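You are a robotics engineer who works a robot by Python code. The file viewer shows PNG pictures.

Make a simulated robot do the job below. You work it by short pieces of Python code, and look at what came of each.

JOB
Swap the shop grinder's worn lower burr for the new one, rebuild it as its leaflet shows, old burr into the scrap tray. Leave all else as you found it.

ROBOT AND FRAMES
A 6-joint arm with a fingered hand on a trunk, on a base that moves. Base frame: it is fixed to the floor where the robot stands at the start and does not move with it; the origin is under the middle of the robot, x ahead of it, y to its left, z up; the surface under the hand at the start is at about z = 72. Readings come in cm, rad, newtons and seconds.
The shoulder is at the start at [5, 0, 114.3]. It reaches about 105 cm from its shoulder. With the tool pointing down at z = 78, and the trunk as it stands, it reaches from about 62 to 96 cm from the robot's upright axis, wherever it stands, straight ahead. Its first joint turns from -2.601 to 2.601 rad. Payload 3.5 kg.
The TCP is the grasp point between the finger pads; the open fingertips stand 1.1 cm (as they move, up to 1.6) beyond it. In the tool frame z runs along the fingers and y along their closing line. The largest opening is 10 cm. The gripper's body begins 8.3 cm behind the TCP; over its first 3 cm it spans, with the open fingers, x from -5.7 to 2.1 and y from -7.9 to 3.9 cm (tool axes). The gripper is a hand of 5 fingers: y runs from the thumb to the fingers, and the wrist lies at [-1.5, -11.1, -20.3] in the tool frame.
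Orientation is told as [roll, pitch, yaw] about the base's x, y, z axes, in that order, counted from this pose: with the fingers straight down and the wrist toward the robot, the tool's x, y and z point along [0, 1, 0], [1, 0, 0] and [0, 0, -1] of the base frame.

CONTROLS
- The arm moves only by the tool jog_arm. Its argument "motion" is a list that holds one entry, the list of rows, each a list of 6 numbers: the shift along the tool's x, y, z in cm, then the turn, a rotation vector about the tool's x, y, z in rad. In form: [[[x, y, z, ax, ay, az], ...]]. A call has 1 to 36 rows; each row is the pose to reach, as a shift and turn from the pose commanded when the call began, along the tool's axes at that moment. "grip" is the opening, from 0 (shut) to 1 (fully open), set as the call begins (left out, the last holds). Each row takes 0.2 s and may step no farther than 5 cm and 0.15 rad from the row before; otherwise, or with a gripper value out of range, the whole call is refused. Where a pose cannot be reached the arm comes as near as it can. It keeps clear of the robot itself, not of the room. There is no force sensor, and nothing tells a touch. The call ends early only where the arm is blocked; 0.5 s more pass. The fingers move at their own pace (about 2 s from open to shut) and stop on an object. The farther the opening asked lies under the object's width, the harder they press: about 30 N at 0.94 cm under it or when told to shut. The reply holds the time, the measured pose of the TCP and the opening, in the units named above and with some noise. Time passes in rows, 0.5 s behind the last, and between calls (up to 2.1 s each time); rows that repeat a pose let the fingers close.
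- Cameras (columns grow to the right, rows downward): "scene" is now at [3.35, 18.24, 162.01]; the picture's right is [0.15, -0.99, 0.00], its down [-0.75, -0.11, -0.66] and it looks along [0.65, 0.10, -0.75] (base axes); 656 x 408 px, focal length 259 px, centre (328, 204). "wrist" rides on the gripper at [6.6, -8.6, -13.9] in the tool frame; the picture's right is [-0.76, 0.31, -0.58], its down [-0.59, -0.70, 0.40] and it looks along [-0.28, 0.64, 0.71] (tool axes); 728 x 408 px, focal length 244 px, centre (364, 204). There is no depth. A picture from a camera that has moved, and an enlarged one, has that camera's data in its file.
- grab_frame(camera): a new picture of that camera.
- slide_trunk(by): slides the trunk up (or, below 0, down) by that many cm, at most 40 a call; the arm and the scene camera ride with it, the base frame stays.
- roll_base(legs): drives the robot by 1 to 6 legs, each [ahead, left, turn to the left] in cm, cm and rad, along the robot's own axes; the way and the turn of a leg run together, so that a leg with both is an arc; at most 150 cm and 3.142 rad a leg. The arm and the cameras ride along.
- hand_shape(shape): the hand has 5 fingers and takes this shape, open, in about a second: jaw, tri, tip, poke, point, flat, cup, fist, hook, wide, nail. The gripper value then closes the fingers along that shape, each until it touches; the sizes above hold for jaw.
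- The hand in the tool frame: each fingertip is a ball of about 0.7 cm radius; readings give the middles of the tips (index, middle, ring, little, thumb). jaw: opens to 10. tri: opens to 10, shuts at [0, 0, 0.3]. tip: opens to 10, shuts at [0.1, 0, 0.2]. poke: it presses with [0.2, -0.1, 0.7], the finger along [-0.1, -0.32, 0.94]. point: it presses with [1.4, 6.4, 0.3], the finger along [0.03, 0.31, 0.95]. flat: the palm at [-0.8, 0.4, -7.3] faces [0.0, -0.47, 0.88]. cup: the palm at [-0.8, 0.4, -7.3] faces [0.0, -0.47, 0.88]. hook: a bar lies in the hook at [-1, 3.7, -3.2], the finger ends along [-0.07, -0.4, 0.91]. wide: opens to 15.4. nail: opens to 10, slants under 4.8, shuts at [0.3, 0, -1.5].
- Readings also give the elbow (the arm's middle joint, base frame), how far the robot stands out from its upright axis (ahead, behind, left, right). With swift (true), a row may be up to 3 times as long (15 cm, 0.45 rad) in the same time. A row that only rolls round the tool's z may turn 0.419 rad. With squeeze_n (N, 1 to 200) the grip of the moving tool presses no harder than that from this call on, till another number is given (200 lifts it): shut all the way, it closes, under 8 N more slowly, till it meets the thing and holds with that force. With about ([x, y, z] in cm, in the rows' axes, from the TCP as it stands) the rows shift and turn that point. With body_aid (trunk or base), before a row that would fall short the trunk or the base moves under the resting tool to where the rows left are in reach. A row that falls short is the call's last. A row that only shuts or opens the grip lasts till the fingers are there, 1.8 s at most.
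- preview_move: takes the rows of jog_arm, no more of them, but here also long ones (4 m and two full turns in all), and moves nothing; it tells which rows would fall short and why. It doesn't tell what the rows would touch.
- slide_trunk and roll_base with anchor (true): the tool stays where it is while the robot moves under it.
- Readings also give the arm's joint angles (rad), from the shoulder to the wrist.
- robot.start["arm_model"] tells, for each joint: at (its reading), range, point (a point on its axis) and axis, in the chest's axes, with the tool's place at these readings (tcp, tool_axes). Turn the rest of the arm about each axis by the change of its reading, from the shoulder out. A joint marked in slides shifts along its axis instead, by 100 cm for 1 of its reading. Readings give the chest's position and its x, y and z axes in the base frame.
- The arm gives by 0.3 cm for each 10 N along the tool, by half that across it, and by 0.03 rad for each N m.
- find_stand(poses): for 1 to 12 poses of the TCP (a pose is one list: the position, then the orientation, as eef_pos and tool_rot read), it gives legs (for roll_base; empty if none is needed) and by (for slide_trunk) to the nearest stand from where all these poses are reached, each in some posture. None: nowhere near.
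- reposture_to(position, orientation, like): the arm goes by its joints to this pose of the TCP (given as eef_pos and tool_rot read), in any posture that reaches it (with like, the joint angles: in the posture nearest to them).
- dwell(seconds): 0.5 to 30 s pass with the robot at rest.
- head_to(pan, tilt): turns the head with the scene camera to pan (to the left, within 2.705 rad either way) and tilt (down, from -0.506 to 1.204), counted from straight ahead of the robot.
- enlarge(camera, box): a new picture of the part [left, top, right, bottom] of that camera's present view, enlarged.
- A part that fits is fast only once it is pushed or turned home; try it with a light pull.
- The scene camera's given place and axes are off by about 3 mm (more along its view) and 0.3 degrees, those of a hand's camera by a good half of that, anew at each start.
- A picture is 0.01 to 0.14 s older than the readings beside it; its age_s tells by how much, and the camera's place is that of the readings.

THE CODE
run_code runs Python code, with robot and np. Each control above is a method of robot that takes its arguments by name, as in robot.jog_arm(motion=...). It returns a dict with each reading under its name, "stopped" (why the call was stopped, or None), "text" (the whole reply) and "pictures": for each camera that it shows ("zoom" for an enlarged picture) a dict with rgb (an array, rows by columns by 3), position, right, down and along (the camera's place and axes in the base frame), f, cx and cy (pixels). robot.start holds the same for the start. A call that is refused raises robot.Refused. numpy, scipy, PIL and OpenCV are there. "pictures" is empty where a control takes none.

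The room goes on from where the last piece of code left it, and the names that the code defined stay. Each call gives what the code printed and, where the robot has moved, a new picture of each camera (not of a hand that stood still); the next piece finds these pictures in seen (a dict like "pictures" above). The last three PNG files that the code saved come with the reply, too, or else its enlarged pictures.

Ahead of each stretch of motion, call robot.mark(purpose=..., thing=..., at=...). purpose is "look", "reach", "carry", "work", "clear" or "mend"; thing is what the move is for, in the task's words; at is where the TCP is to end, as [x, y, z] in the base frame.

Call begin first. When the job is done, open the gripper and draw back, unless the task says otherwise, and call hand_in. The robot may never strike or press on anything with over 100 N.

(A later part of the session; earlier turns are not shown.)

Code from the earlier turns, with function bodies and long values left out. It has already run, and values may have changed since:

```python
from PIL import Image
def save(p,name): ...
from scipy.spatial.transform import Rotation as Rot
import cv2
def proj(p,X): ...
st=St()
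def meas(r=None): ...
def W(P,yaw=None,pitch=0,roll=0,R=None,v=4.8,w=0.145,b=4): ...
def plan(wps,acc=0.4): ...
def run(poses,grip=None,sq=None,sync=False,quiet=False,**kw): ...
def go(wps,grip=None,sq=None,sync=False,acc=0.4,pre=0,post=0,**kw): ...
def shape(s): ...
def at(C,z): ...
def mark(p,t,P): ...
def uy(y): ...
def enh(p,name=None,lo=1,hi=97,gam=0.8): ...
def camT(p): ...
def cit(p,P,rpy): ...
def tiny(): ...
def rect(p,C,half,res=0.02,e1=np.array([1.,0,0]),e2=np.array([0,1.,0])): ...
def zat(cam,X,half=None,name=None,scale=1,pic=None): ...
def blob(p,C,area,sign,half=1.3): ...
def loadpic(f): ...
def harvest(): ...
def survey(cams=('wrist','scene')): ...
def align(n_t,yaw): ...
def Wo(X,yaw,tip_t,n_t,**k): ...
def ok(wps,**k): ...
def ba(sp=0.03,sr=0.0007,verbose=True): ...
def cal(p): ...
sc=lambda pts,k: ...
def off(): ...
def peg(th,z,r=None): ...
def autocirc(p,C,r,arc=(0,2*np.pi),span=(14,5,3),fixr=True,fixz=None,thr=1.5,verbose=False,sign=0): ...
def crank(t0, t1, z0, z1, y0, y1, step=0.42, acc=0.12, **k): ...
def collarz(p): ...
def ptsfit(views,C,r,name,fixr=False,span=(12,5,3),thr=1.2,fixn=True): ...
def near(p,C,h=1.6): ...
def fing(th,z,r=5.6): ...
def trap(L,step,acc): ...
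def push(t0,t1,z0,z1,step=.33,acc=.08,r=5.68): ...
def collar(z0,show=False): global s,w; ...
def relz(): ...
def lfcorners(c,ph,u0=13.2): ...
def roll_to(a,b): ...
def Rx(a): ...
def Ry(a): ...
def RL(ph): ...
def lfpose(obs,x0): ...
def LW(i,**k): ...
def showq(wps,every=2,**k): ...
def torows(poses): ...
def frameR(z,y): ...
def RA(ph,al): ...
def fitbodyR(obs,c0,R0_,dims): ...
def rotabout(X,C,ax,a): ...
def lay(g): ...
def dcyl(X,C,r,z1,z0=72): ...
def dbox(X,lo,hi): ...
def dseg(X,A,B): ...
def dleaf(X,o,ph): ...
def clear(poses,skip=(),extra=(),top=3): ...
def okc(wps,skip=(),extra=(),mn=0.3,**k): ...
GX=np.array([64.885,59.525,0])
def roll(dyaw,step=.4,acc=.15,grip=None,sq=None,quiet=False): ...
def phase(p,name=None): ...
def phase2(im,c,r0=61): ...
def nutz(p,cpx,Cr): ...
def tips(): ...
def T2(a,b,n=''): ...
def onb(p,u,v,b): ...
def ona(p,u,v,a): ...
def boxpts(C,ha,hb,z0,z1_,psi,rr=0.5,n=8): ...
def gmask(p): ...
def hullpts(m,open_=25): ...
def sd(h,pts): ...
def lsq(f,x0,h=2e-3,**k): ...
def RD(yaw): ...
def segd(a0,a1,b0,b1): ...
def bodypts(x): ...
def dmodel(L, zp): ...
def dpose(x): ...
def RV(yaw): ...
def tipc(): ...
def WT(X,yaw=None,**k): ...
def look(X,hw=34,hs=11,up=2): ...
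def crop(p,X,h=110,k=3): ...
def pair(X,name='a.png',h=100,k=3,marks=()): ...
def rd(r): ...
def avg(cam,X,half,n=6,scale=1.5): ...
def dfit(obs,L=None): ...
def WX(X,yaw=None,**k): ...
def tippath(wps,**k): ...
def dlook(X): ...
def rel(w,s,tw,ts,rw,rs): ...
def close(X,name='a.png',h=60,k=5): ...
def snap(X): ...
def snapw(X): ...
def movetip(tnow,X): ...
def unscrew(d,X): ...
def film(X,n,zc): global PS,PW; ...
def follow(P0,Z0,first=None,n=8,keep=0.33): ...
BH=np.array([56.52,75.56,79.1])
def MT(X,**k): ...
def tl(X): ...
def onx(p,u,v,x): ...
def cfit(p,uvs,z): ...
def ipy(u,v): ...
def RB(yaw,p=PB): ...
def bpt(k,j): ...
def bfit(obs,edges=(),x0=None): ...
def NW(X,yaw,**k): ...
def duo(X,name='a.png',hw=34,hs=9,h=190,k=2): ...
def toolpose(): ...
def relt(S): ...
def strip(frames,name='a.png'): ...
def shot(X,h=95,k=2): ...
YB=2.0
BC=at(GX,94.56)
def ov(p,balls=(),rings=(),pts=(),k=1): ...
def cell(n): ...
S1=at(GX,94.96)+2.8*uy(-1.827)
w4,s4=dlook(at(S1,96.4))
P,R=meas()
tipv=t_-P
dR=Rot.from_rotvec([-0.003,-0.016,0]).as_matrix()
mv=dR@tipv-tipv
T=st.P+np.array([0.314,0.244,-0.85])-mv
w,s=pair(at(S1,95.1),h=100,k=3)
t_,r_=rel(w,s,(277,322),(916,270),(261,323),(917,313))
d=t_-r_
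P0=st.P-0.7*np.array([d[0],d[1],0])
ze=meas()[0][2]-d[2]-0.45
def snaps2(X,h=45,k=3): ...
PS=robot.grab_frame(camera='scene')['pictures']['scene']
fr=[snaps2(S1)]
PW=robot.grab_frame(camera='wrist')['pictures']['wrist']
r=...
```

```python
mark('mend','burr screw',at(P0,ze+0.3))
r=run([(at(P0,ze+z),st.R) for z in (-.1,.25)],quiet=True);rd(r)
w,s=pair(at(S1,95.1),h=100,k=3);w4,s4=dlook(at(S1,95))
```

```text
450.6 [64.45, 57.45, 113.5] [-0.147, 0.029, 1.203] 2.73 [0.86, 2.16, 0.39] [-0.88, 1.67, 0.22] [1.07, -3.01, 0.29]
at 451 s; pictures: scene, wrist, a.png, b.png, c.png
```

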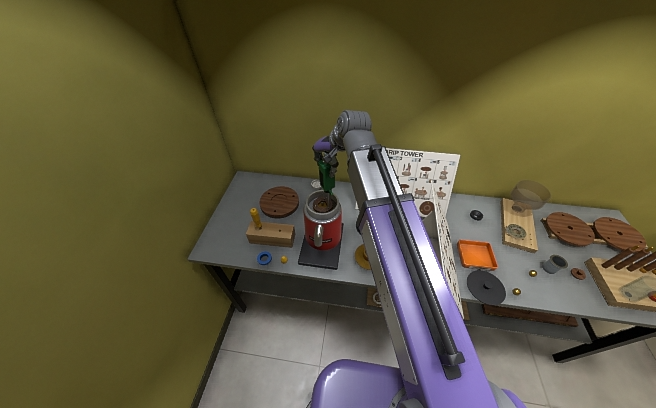

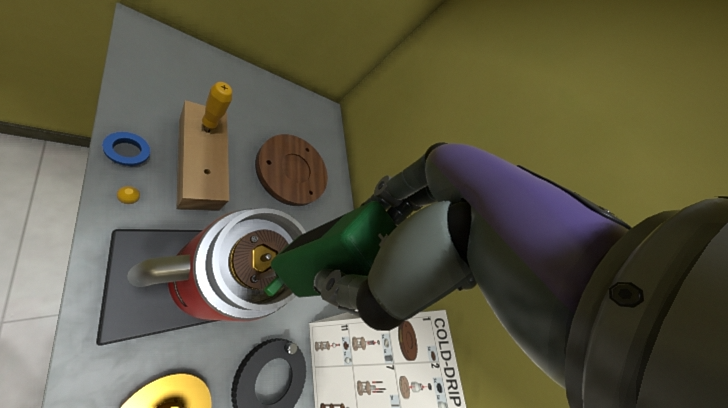

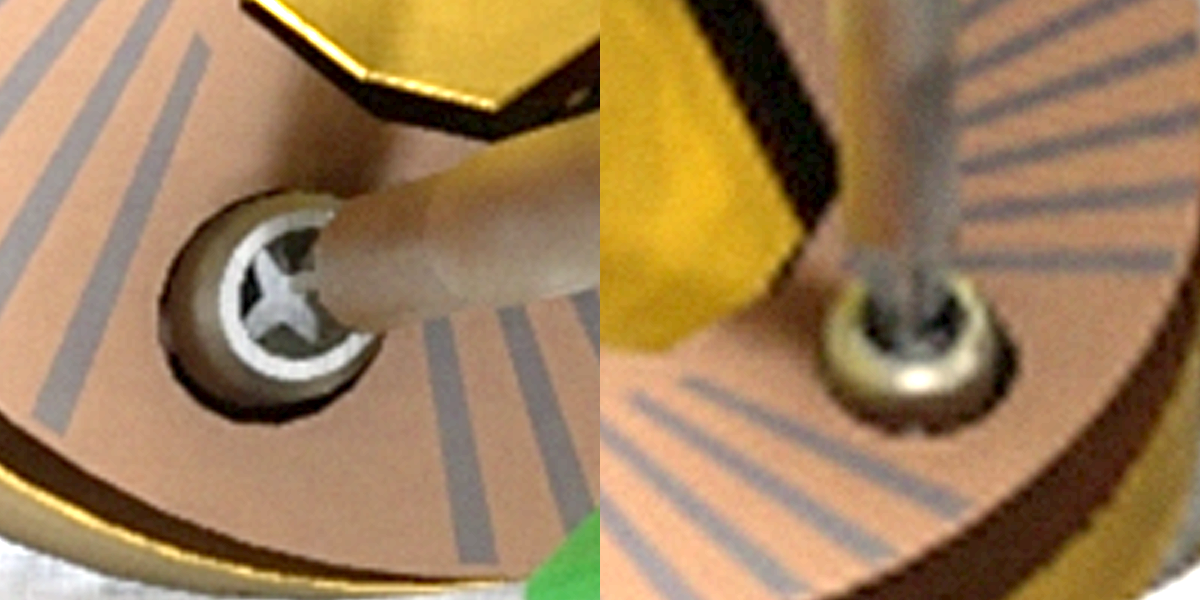

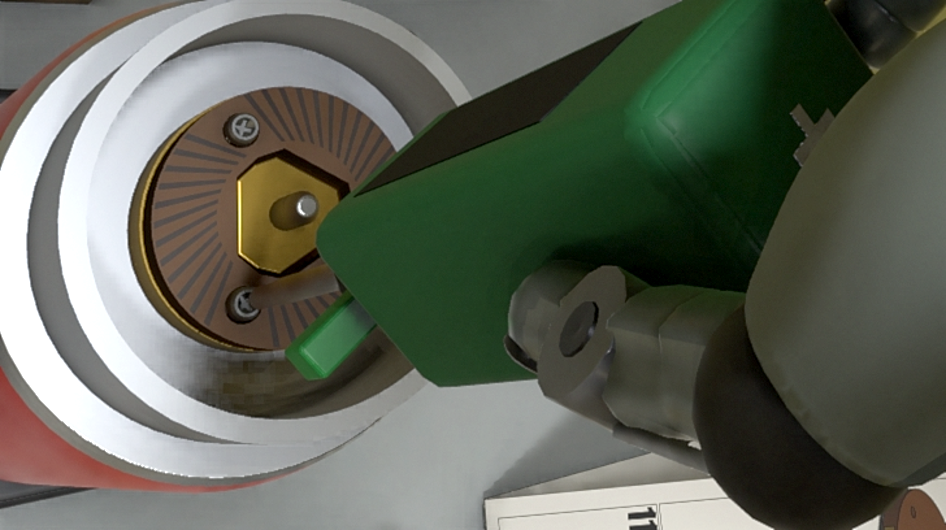

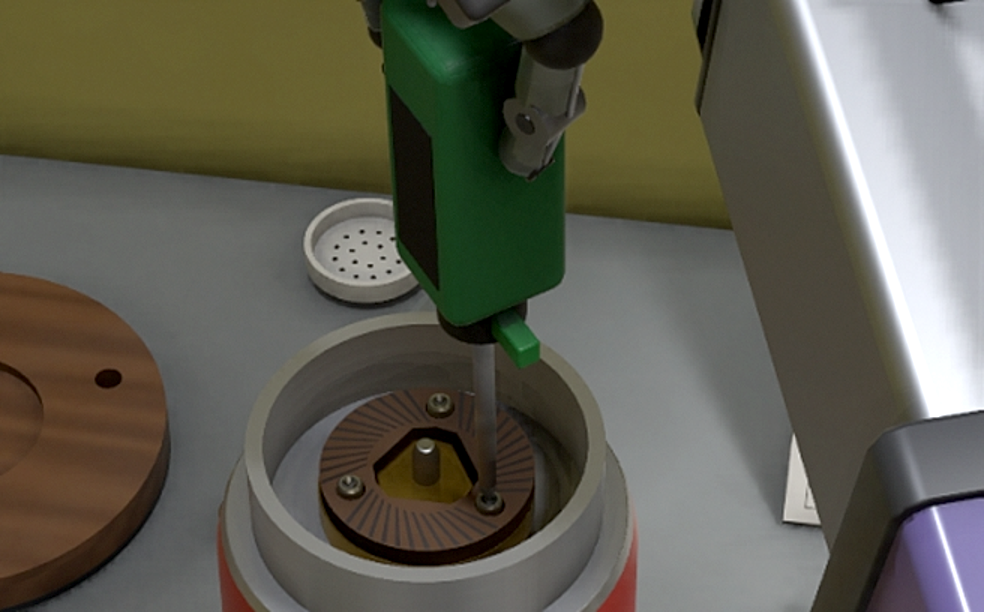

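```python
t_,r_=rel(w,s,(309,287),(910,335),(297,297),(917,314))
x=dfit([(w4,'bf',(354,195)),(w4,'bb',(447,112)),(w4,'tb',(641,21)),(w4,'tf',(540,121)),(w4,'plus',(817,137)),(w,'tip',(309,287)),(s4,'bf',(438,291)),(s4,'bb',(398,240)),(s4,'tb',(391,88)),(s4,'tf',(431,136)),(s,'tip',(910,335))])
print(meas()[0],st.P,st.last['fingertips'],st.last["joints allow a turn about the tool's z of"])
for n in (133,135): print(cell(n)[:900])
tiny()
```

```text
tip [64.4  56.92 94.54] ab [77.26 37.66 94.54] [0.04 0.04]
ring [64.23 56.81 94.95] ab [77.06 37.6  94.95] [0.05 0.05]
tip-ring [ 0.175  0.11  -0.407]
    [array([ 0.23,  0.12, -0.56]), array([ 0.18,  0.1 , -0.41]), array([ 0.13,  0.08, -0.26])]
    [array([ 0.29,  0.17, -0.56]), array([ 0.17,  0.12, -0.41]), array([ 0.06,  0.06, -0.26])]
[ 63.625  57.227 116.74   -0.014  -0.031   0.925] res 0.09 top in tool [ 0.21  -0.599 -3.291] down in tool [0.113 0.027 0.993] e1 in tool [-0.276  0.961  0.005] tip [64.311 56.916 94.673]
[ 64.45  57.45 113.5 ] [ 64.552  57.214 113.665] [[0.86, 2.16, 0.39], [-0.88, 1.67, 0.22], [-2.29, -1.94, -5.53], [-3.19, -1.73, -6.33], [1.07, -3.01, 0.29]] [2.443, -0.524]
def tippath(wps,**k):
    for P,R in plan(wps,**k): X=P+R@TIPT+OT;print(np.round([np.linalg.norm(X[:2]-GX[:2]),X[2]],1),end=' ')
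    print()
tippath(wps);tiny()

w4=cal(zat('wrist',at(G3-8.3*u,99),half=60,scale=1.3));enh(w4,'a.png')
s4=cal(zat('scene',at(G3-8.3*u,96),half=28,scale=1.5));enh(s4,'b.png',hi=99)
at 451 s; pictures: t.png
```

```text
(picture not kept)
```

```python
tipX=np.array([64.31,56.92,94.67]);dR=Rot.from_rotvec([0.014,0.031,0]).as_matrix()
Pm,Rm_=meas();o=np.array([-0.1,0.12,-0.12])
Ax=np.array([64.22,56.80,0])
Pa=tipX+dR@(Pm-tipX)+np.array([-0.09,-0.12,0]);Ra=dR@st.R
print(Pa)
def rollpose(th,z):
    Q=Rot.from_rotvec([0,0,th]).as_matrix();p=Ax+Q@(at(Pa,0)-Ax)
    return (at(p-o,z),Q@Ra)
ths=[0,-.05,-.17,-.31,-.45,-.59,-.73,-.87,-.97,-1.0]
ps=[rollpose(t,113.3 if i else 113.45) for i,t in enumerate(ths)]
print(robot.preview_move(motion=[torows(ps)])['text'][:100])
mark('mend','burr screw',ps[-1][0])
r=run(ps);rd(r)
w,s=pair(at(S1,95.0),h=100,k=3);w4,s4=dlook(at(S1,95))
```

```text
[ 64.944  57.066 113.492]
every row is in reach
fingertips at the last pose, as now bent (base frame): [[66.8, 57.6, 112.7], [
t 453.1 n 10 stop None pos [ 64.82  56.33 113.4 ] rpy [-0.114, 0.023, 0.201] gap 2.76 err [-0.115  0.115  0.1  ] [-0.002  0.003  0.   ]
453.1 [64.82, 56.33, 113.4] [-0.114, 0.023, 0.201] 2.76 [0.78, 2.1, 0.4] [-0.86, 1.39, 0.07] [1.94, -2.93, 0.31]
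at 455 s; pictures: scene, wrist, a.png, b.png, c.png
```

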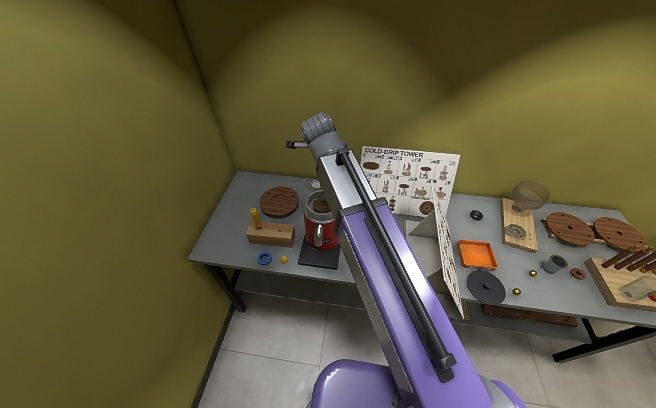

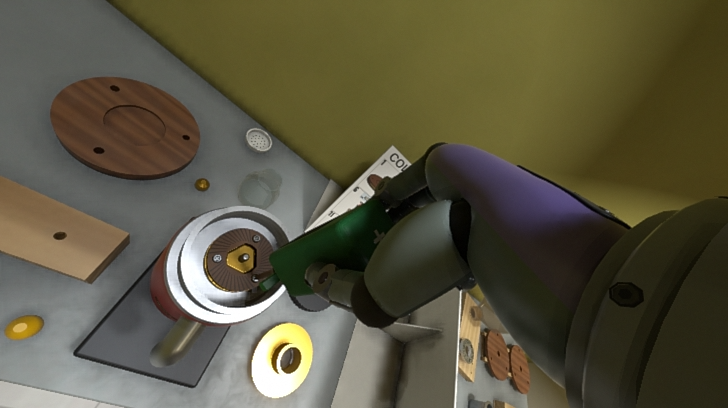

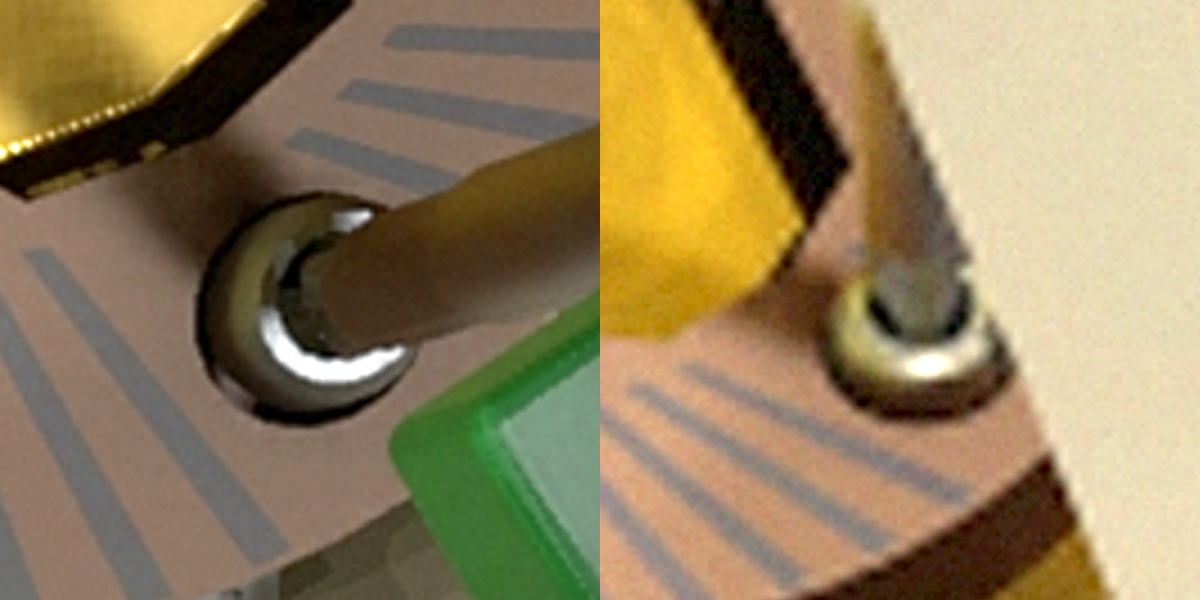

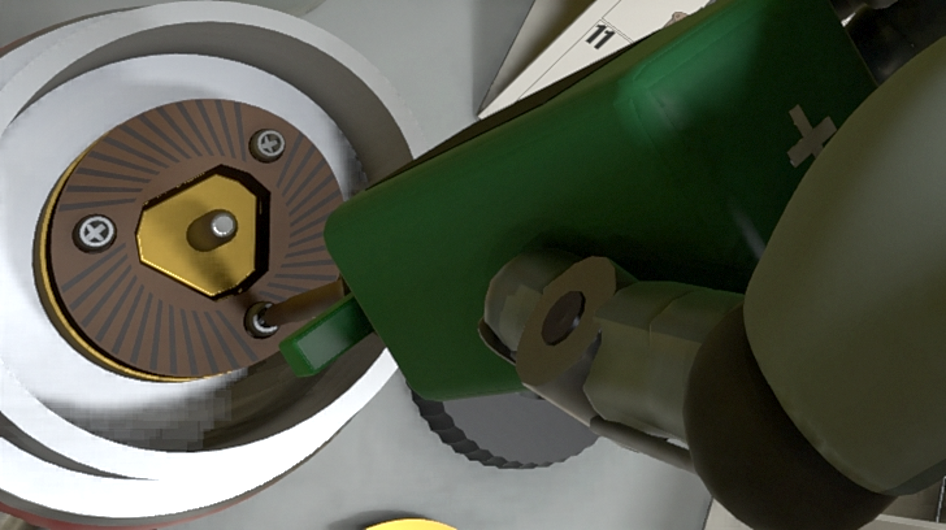

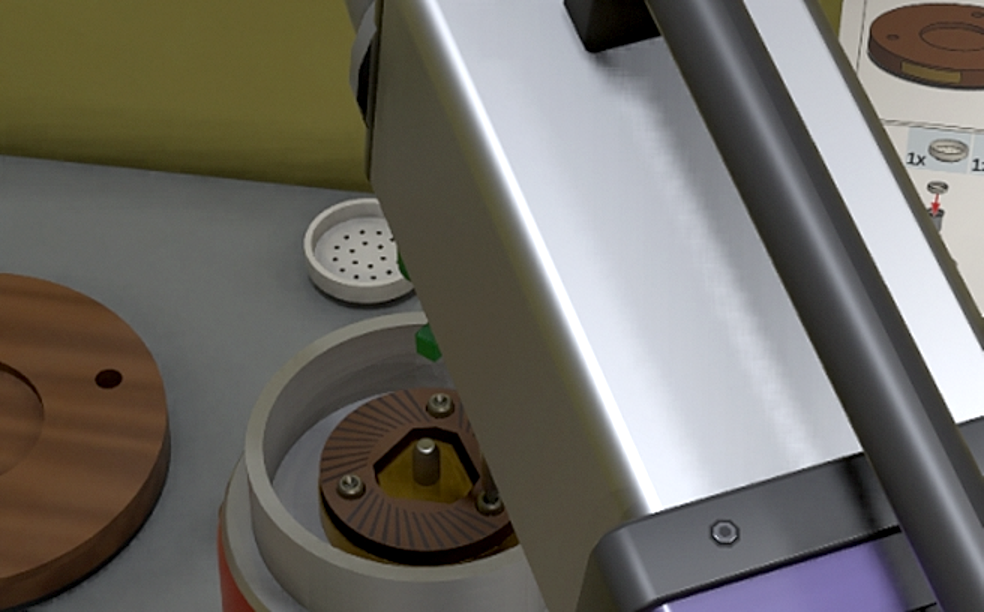

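```python
mark('mend','burr screw',st.P+[0,0,1.1])
r=run([(st.P+[0,0,.45],st.R),(st.P+[0,0,1.1],st.R)],sq=22);rd(r)
w,s=pair(at(S1,95.0),h=100,k=3);w4,s4=dlook(at(S1,95))
```

```text
t 455.9 n 2 stop None pos [ 64.97  56.33 114.23] rpy [-0.116, 0.021, 0.204] gap 2.74 err [ 0.035  0.115 -0.17 ] [-0.003  0.     0.003]
455.9 [64.97, 56.33, 114.23] [-0.116, 0.021, 0.204] 2.74 [0.72, 2.18, 0.5] [-0.91, 1.47, 0.26] [1.43, -2.96, 0.21]
at 456 s; pictures: scene, wrist, a.png, b.png, c.png
```

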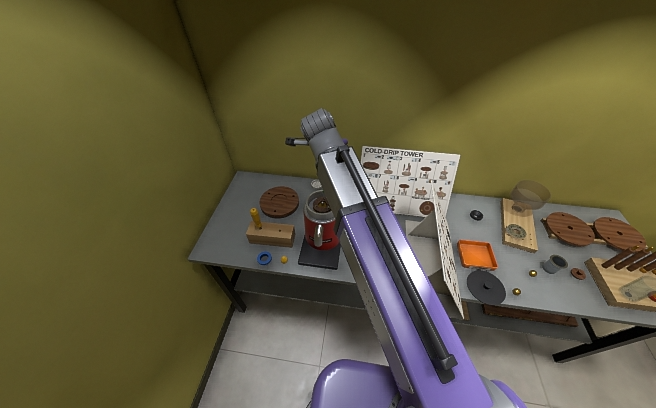

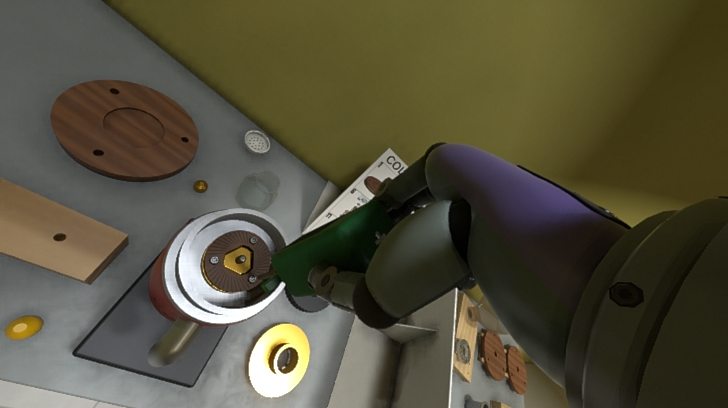

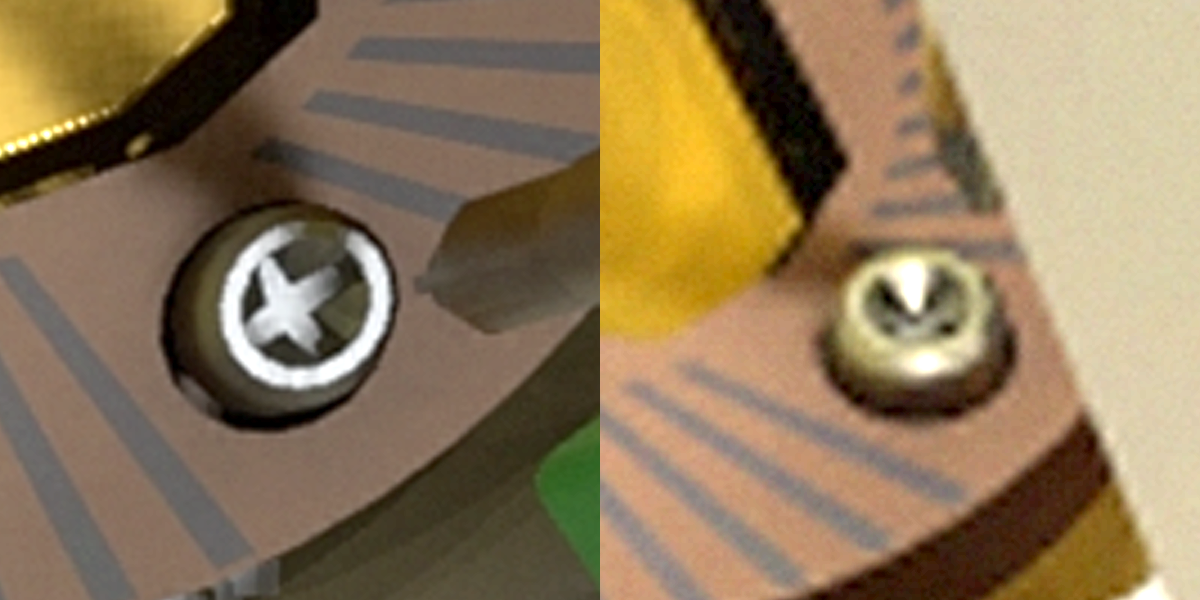

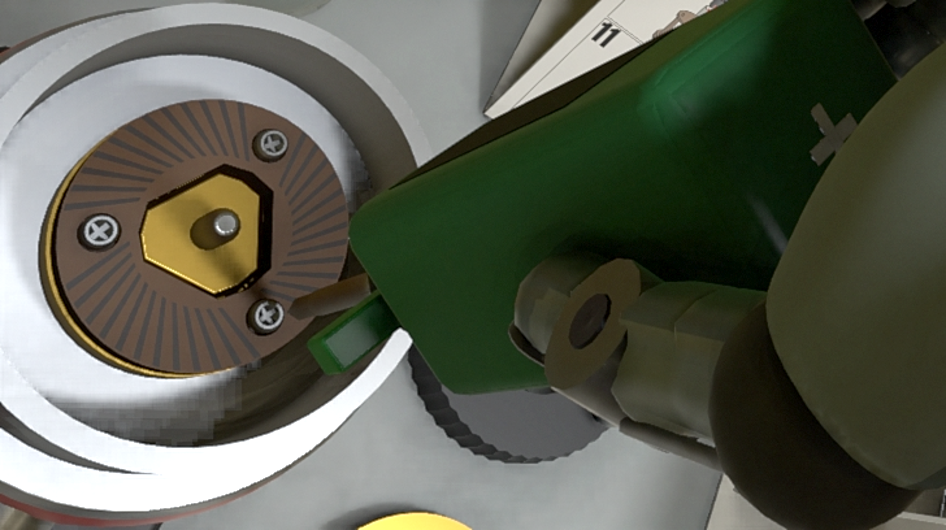

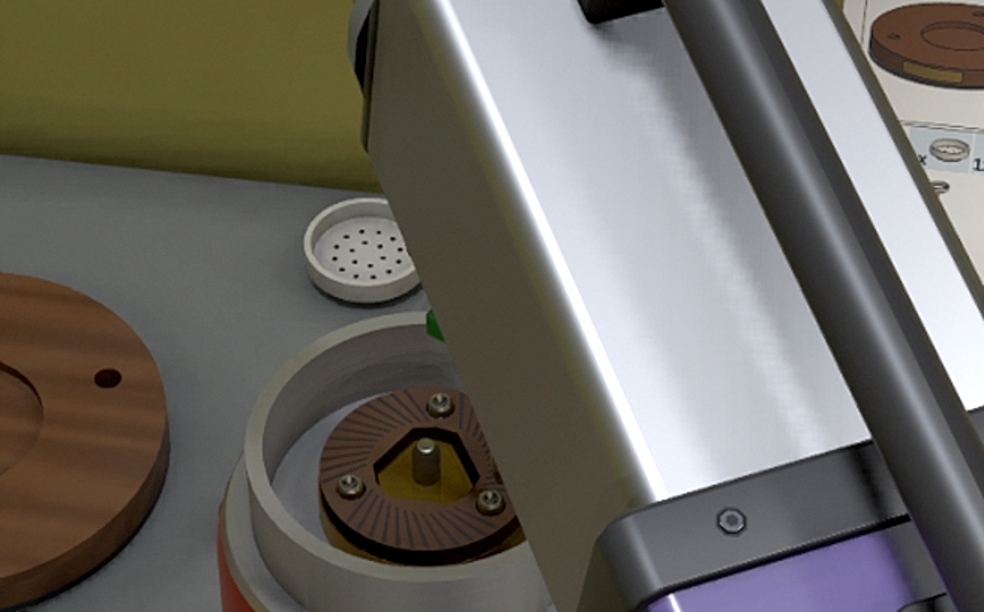

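```python
t_,r_=rel(w,s,(418,287),(990,208),(305,305),(917,298))
Pm,Rm_=meas();d=t_-r_;tipX=at(Ax,94.96)+d
# swing about the bit's tip, ending with it over the recess
ps=[]
for f in np.r_[0.05,np.linspace(0.16,0.95,7),1.0]:
    Q=Rot.from_rotvec([0,0,1.0*f]).as_matrix()
    ps.append((tipX+Q@(st.P-tipX)+f*np.array([-d[0],-d[1],0])+[0,0,0.1*np.sin(np.pi*f)],Q@st.R))
mark('mend','burr screw',ps[-1][0])
r=run(ps);rd(r)
w,s=pair(at(S1,95.1),h=100,k=3);w4,s4=dlook(at(S1,95.5))
```

```text
tip [64.47 56.52 95.51] ab [77.21 37.26 95.51] [0.08 0.08]
ring [64.2  56.77 95.  ] ab [77.02 37.57 95.  ] [0.03 0.03]
tip-ring [ 0.267 -0.25   0.516]
    [array([ 0.28, -0.25,  0.37]), array([ 0.23, -0.22,  0.52]), array([ 0.19, -0.19,  0.67])]
    [array([ 0.43, -0.22,  0.37]), array([ 0.31, -0.27,  0.52]), array([ 0.19, -0.32,  0.67])]
t 458.3 n 9 stop None pos [ 64.8   57.13 114.34] rpy [-0.114, 0.023, 1.204] gap 2.69 err [ 0.056  0.134 -0.06 ] [-0.003 -0.     0.003]
458.3 [64.8, 57.13, 114.34] [-0.114, 0.023, 1.204] 2.69 [0.72, 2.18, 0.5] [-0.91, 1.47, 0.26] [1.43, -2.96, 0.21]
at 458 s; pictures: scene, wrist, a.png, b.png, c.png
```

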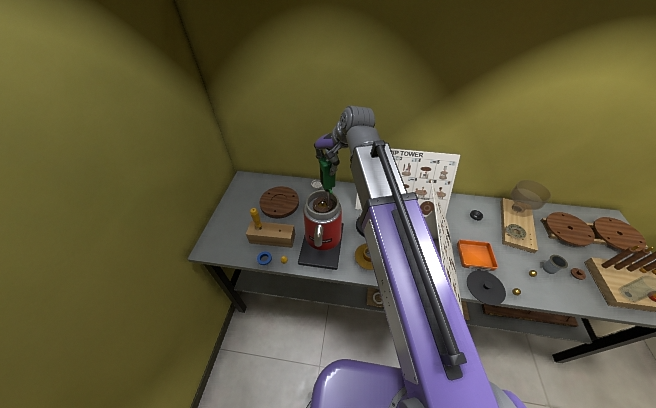

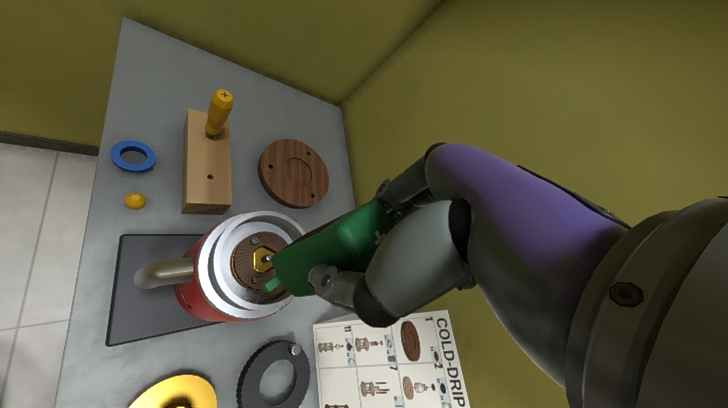

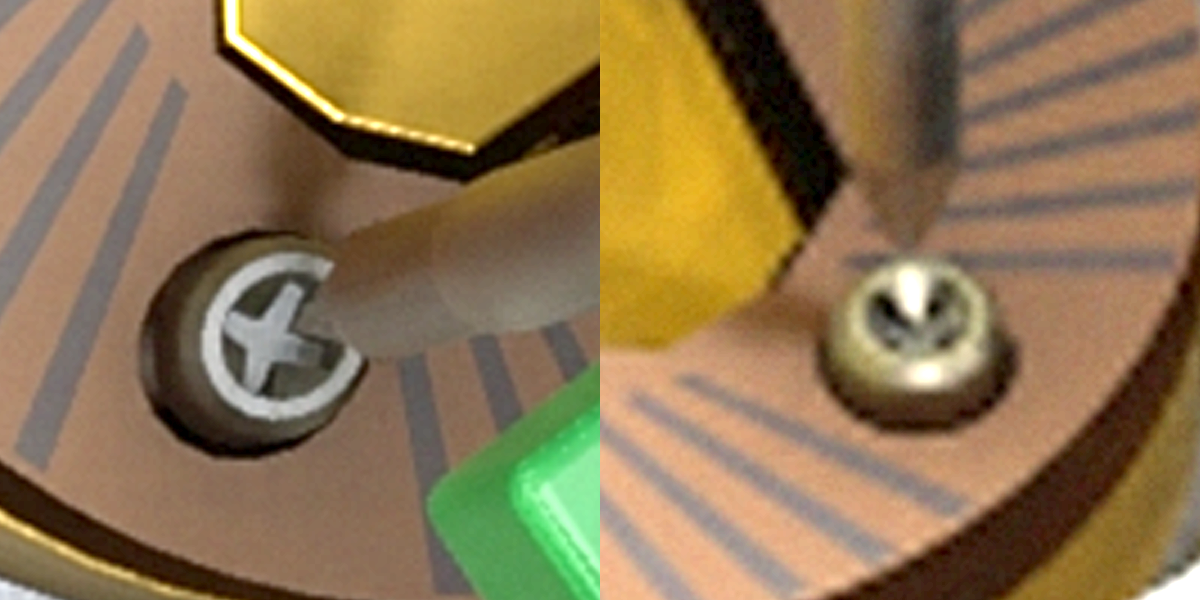

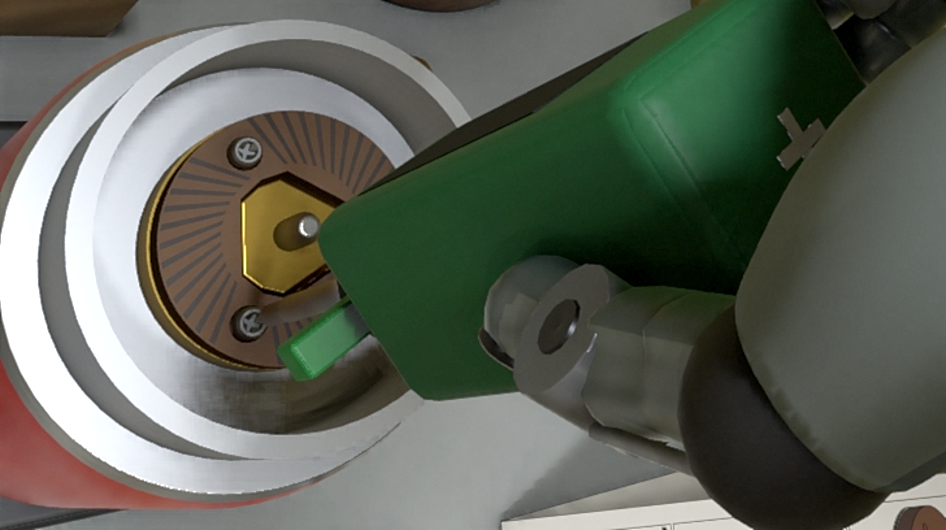

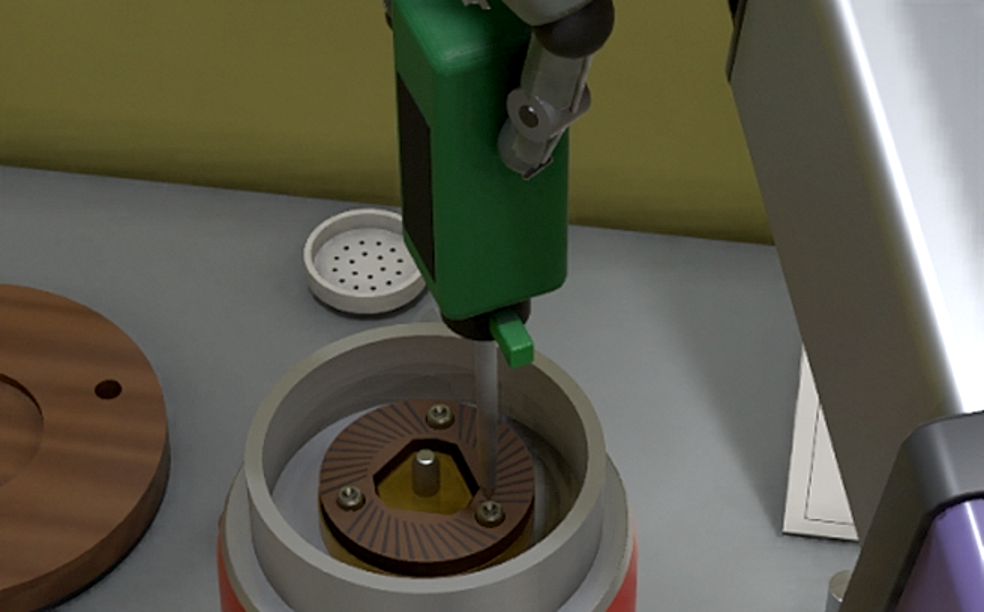

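```python
SS=[at(GX,94.8)+2.8*uy(a) for a in (0.276,-1.827,2.361)]
sA=avg('scene',at(GX,94.8),11,n=12,scale=1.5)
ims=[]
for X in SS:
    c=crop(sA,X,45,5);im=enh(c,hi=99.7)['rgb'].copy()
    for z,r_,col in ((94.56,0.52,(0,255,0)),(94.96,0.36,(255,0,0))):
        for t in np.linspace(0,2*np.pi,30):
            u,v=proj(c,at(X,z)+r_*uy(t));cv2.circle(im,(int(round(u)),int(round(v))),1,col,-1)
    ims.append(im)
Image.fromarray(np.hstack(ims)).save('b.png')
t_,r_=rel(w,s,(300,313),(911,248),(281,335),(916,305))
x=dfit([(w4,'bf',(358,196)),(w4,'bb',(445,129)),(w4,'tb',(645,32)),(w4,'tf',(545,91)),(w4,'plus',(805,139)),(w,'tip',(300,313)),(s4,'bf',(435,293)),(s4,'bb',(403,231)),(s4,'tb',(397,73)),(s4,'tf',(430,128)),(s,'tip',(911,248))])
```

```text
tip [63.96 56.66 95.81] ab [76.76 37.54 95.81] [0.01 0.01]
ring [64.06 56.66 95.25] ab [76.86 37.5  95.25] [0.03 0.03]
tip-ring [-0.106  0.006  0.561]
    [array([-0.07,  0.05,  0.41]), array([-0.11,  0.03,  0.56]), array([-0.16,  0.  ,  0.71])]
    [array([0.02, 0.04, 0.41]), array([-0.1 , -0.01,  0.56]), array([-0.22, -0.07,  0.71])]
[ 63.541  56.92  117.59   -0.01   -0.022   0.82 ] res 0.3 top in tool [ 0.724 -0.722 -3.339] down in tool [0.09  0.021 0.996] e1 in tool [-0.375  0.927  0.014] tip [64.021 56.698 95.517]
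at 458 s; pictures: b.png
```

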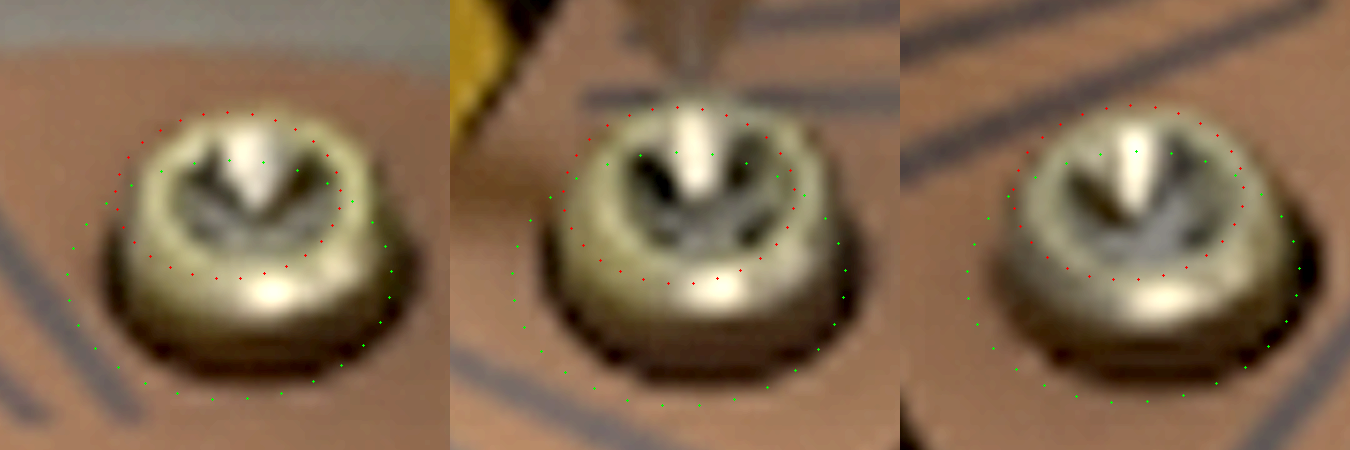

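```python
P0=st.P+[0.1,0.0,0];mark('work','burr screw',at(P0,113.3))
PS=robot.grab_frame(camera='scene')['pictures']['scene'];PW=robot.grab_frame(camera='wrist')['pictures']['wrist'];fr=[snaps2(S1)]
r=run([(at(P0,z),st.R) for z in (114.0,113.65,113.35,113.2)],quiet=True);rd(r)
PW=robot.grab_frame(camera='wrist')['pictures']['wrist'];fr.append(snaps2(S1));fr.append(snaps2(S1))
if r['fingertips'][4][0]<1.9:
    r=run([(at(P0,113.2),st.R)]*2,quiet=True);rd(r);fr.append(snaps2(S1))
r=run([(at(P0,z),st.R) for z in (113.7,114.3)],quiet=True);rd(r);fr.append(snaps2(S1))
strip(fr)
sA=avg('scene',at(GX,94.8),11,n=10,scale=1.5)
Image.fromarray(np.hstack([enh(crop(sA,X,45,5),hi=99.7)['rgb'] for X in SS])).save('b.png')
```

```text
459.5 [64.74, 57.11, 113.42] [-0.114, 0.023, 1.202] 2.71 [0.67, 2.17, 0.37] [-0.91, 1.47, 0.26] [1.43, -2.96, 0.21]
460.9 [64.75, 57.11, 113.42] [-0.114, 0.024, 1.2] 2.71 [0.67, 2.17, 0.37] [-0.91, 1.47, 0.26] [1.43, -2.96, 0.21]
462.2 [64.8, 57.1, 114.21] [-0.114, 0.024, 1.2] 2.72 [0.72, 2.23, 0.33] [-0.91, 1.47, 0.26] [1.43, -2.96, 0.21]
at 462 s; pictures: scene, wrist, a.png, b.png
```

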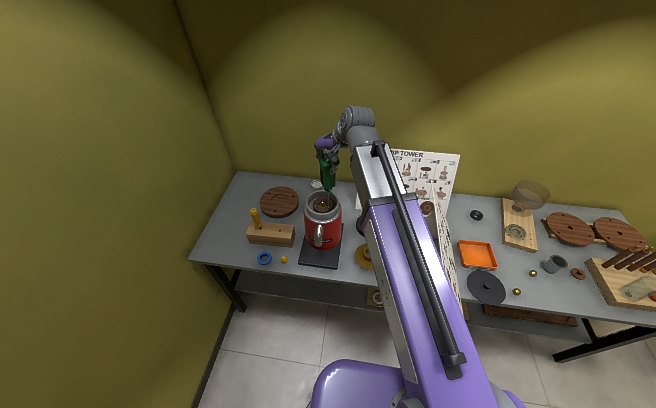

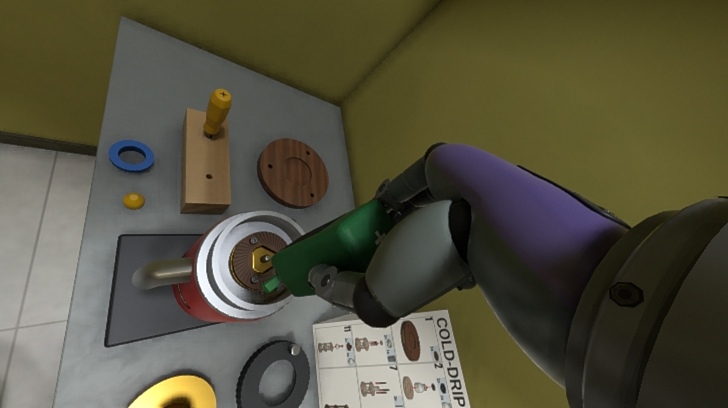

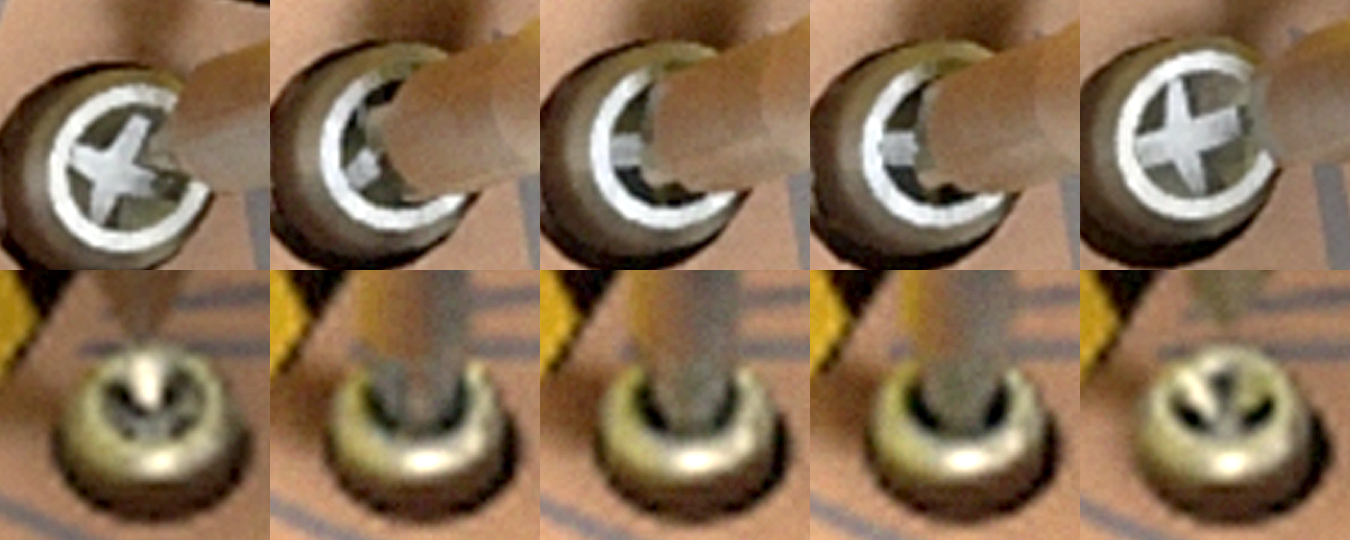

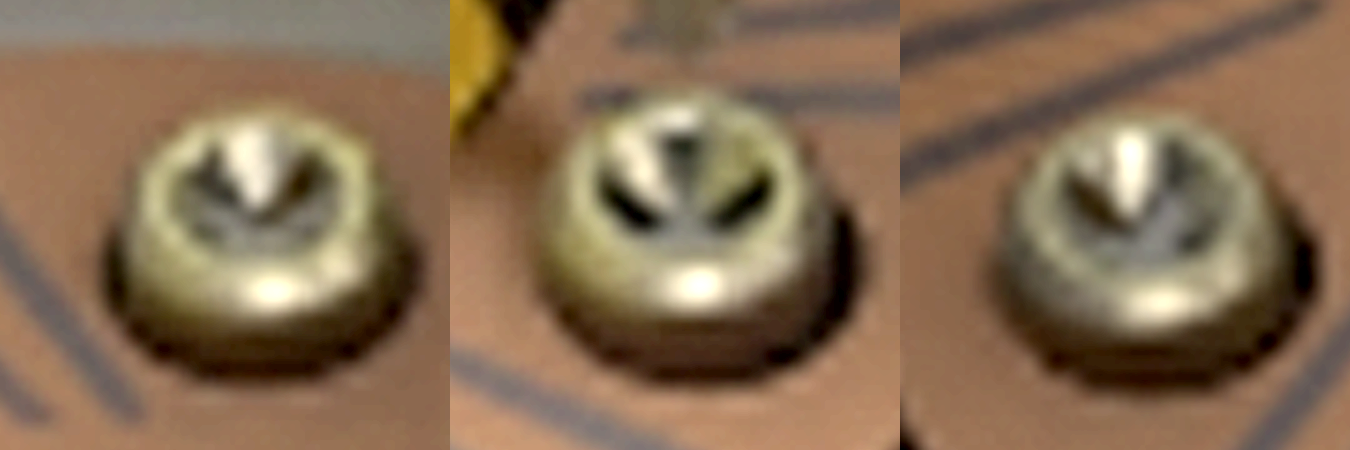

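```python
tnow=np.array([64.20,56.80,95.45])
wps=[MT(at(S1,97.6),v=1.2,b=1.2),MT(at(S1+0.62*(BH-S1),97.8),b=4),MT(at(BH,90),b=5),MT(at(BH,79.9),v=3.5)]
for P,R in plan(wps): X=P-st.P+tnow;print(np.round([np.linalg.norm(X[:2]-GX[:2]),X[2]],1),end=' ')
mark('carry','cordless screwdriver',wps[-1]['P']-[0,0,7]);assert ok(wps)
go(wps,post=1);tips()
w,s=pair(at(BH,79.4),h=100,k=3)
```

```text
[ 2.8 96.2] [ 2.6 97.3] [ 1.7 97.6] [ 3.3 97.7] [ 7.4 97.7] [11.6 96.3] [14.8 93.3] [17.2 89.7] [18.  86.5] [18.1 83.3] [18.1 80.7] [18.1 79.9] t 465.2 n 13 stop None pos [57.15 75.7  98.67] rpy [-0.113, 0.025, 1.202] gap 2.82 err [-0.014 -0.056 -0.08 ] [-0.005  0.002  0.001]
   tips [0.79, 2.13, 0.45] [-0.91, 1.47, 0.26] [1.63, -3.05, 0.14] gap 2.82
at 465 s; pictures: scene, wrist, a.png
```

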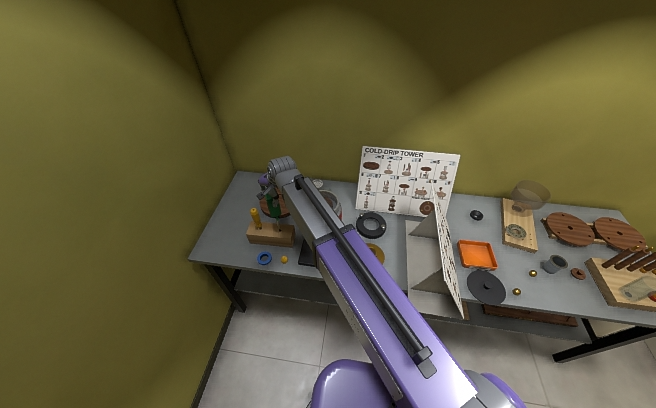

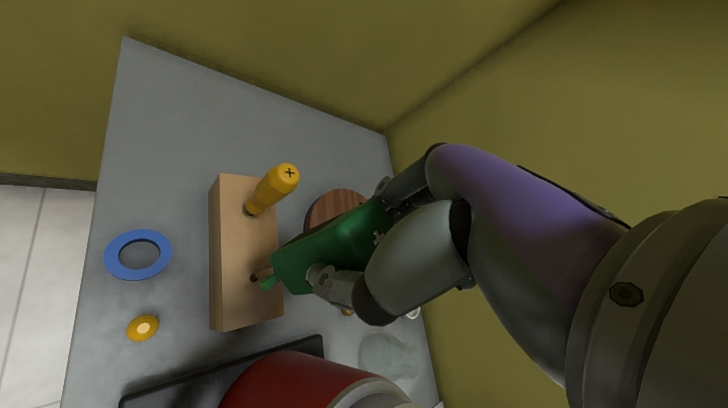

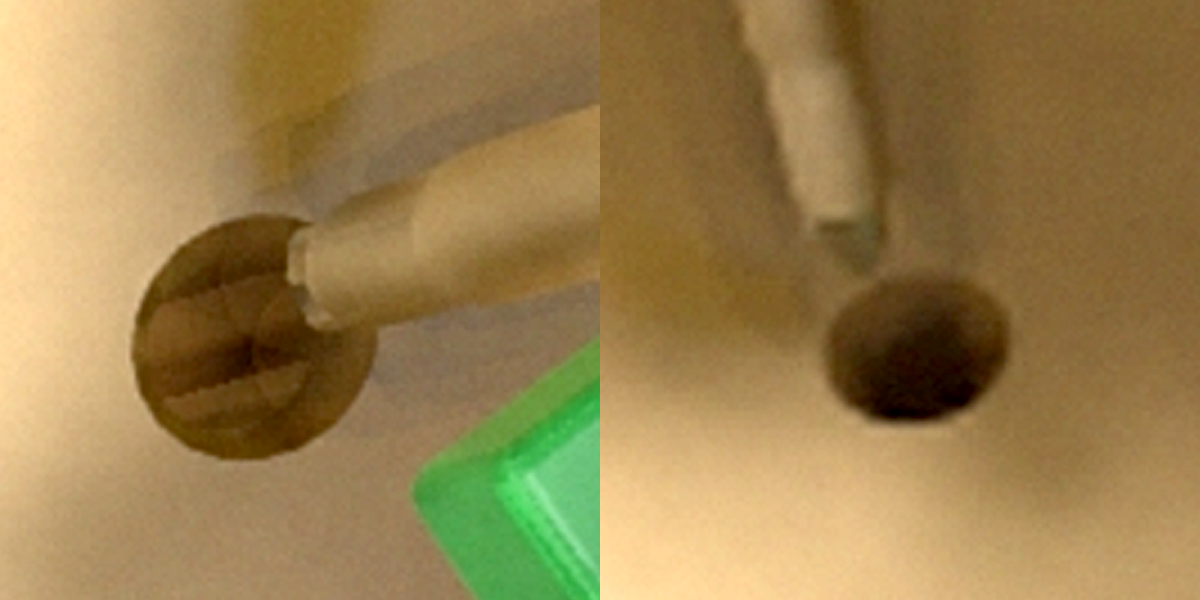

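```python
t_,r_=rel(w,s,(295,288),(862,272),(255,337),(917,347));d=t_-r_
assert np.linalg.norm(d[:2])<0.5
P0=st.P-[d[0],d[1],0];Z0=st.P[2]-d[2]
T=at(P0,Z0-6.55)+[0.12,-0.07,0];mark('carry','cordless screwdriver',T)
go([W(at(P0,Z0+.2),v=1,b=.2),W(at(P0,Z0-1),v=1,b=0),W(T,v=1.6)],post=1);tips()
```

```text
tip [56.24 75.52 80.11] ab [74.36 57.77 80.11] [0.03 0.03]
ring [56.41 75.41 79.2 ] ab [74.49 57.62 79.2 ] [0.01 0.01]
tip-ring [-0.165  0.109  0.908]
    [array([-0.11,  0.12,  0.76]), array([-0.15,  0.1 ,  0.91]), array([-0.2 ,  0.08,  1.06])]
    [array([-0.09,  0.19,  0.76]), array([-0.18,  0.12,  0.91]), array([-0.26,  0.04,  1.06])]
t 466.9 n 8 stop None pos [57.16 75.53 91.36] rpy [-0.114, 0.025, 1.201] gap 2.85 err [-0.289 -0.047  0.068] [-0.005  0.001  0.   ]
   tips [0.79, 2.13, 0.45] [-0.91, 1.47, 0.26] [1.63, -3.05, 0.14] gap 2.85
at 467 s; pictures: scene, wrist
```

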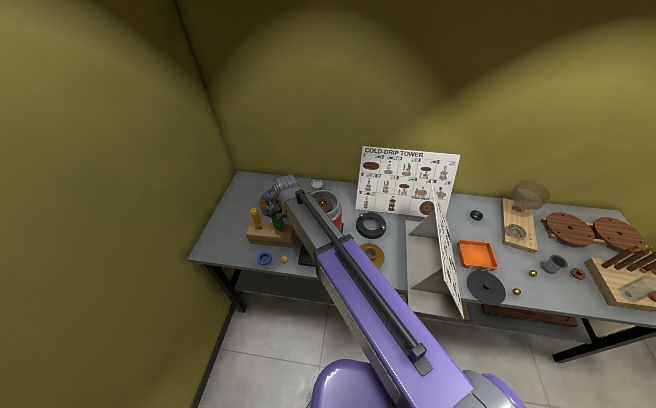

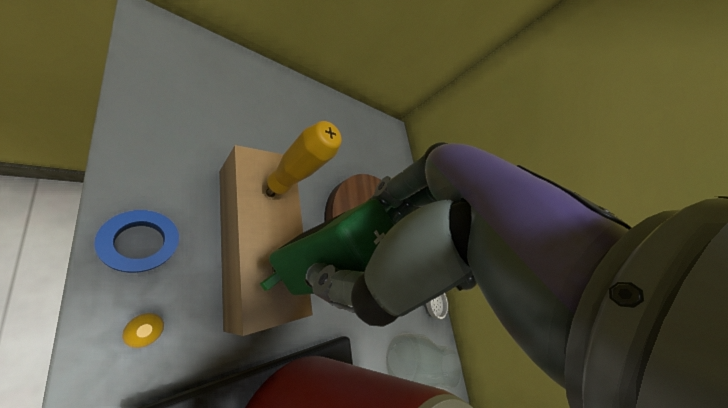

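```python
P0=st.P.copy();T=np.array([64.90,59.60,97.6])
wps=[W(P0+[0,0,7.2],v=3,b=2.5),W(at(GX,99.3)+[-1.0,2,0],R=RB(YB-.1,0.03),b=3)]
assert ok(wps)
mark('clear','cordless screwdriver',wps[-1]['P']);go(wps,grip=0.8,pre=2)
mark('reach','worn lower burr',at(GX,94.3))
shape('tip')
P1=np.array([64.897,59.626,0])
go([W(at(P1,97.2),R=RB(YB,0.03),v=1.5,b=0.5),W(at(P1,95.6),R=RB(YB,0.03),v=0.8)],grip=0.735,pre=1);relt(BC);tips()
s=avg('scene',at(GX,95),15,n=2,scale=2);save(enh(s,hi=99.5),'s.png')
```

```text
t 471.1 n 12 stop None pos [63.8  61.61 99.19] rpy [-0.002, 0.027, 1.899] gap 7.98 err [-0.085  0.085 -0.11 ] [ 0.003 -0.001 -0.001]
t 472.0 tip 9.93 [[0.07, 5.57, -0.07], [-0.86, -0.93, -2.56], [-2.44, -1.56, -4.19], [-3.35, -1.6, -4.94], [0.01, -5.85, 0.29]] [63.8, 61.61, 99.18]
t 475.3 n 6 stop None pos [64.85 59.69 95.49] rpy [0.001, 0.031, 1.997] gap 7.29 err [-0.047  0.064 -0.11 ] [-0.001  0.    -0.003]
   tips rel [array([-0.05,  4.45, -0.57]), array([-0.07, -4.38, -0.81])]
   tips [-0.01, 4.29, 0.23] [-0.87, -1.04, -3.13] [-0.03, -4.54, 0.26] gap 7.29
at 475 s; pictures: scene, wrist, s.png
```

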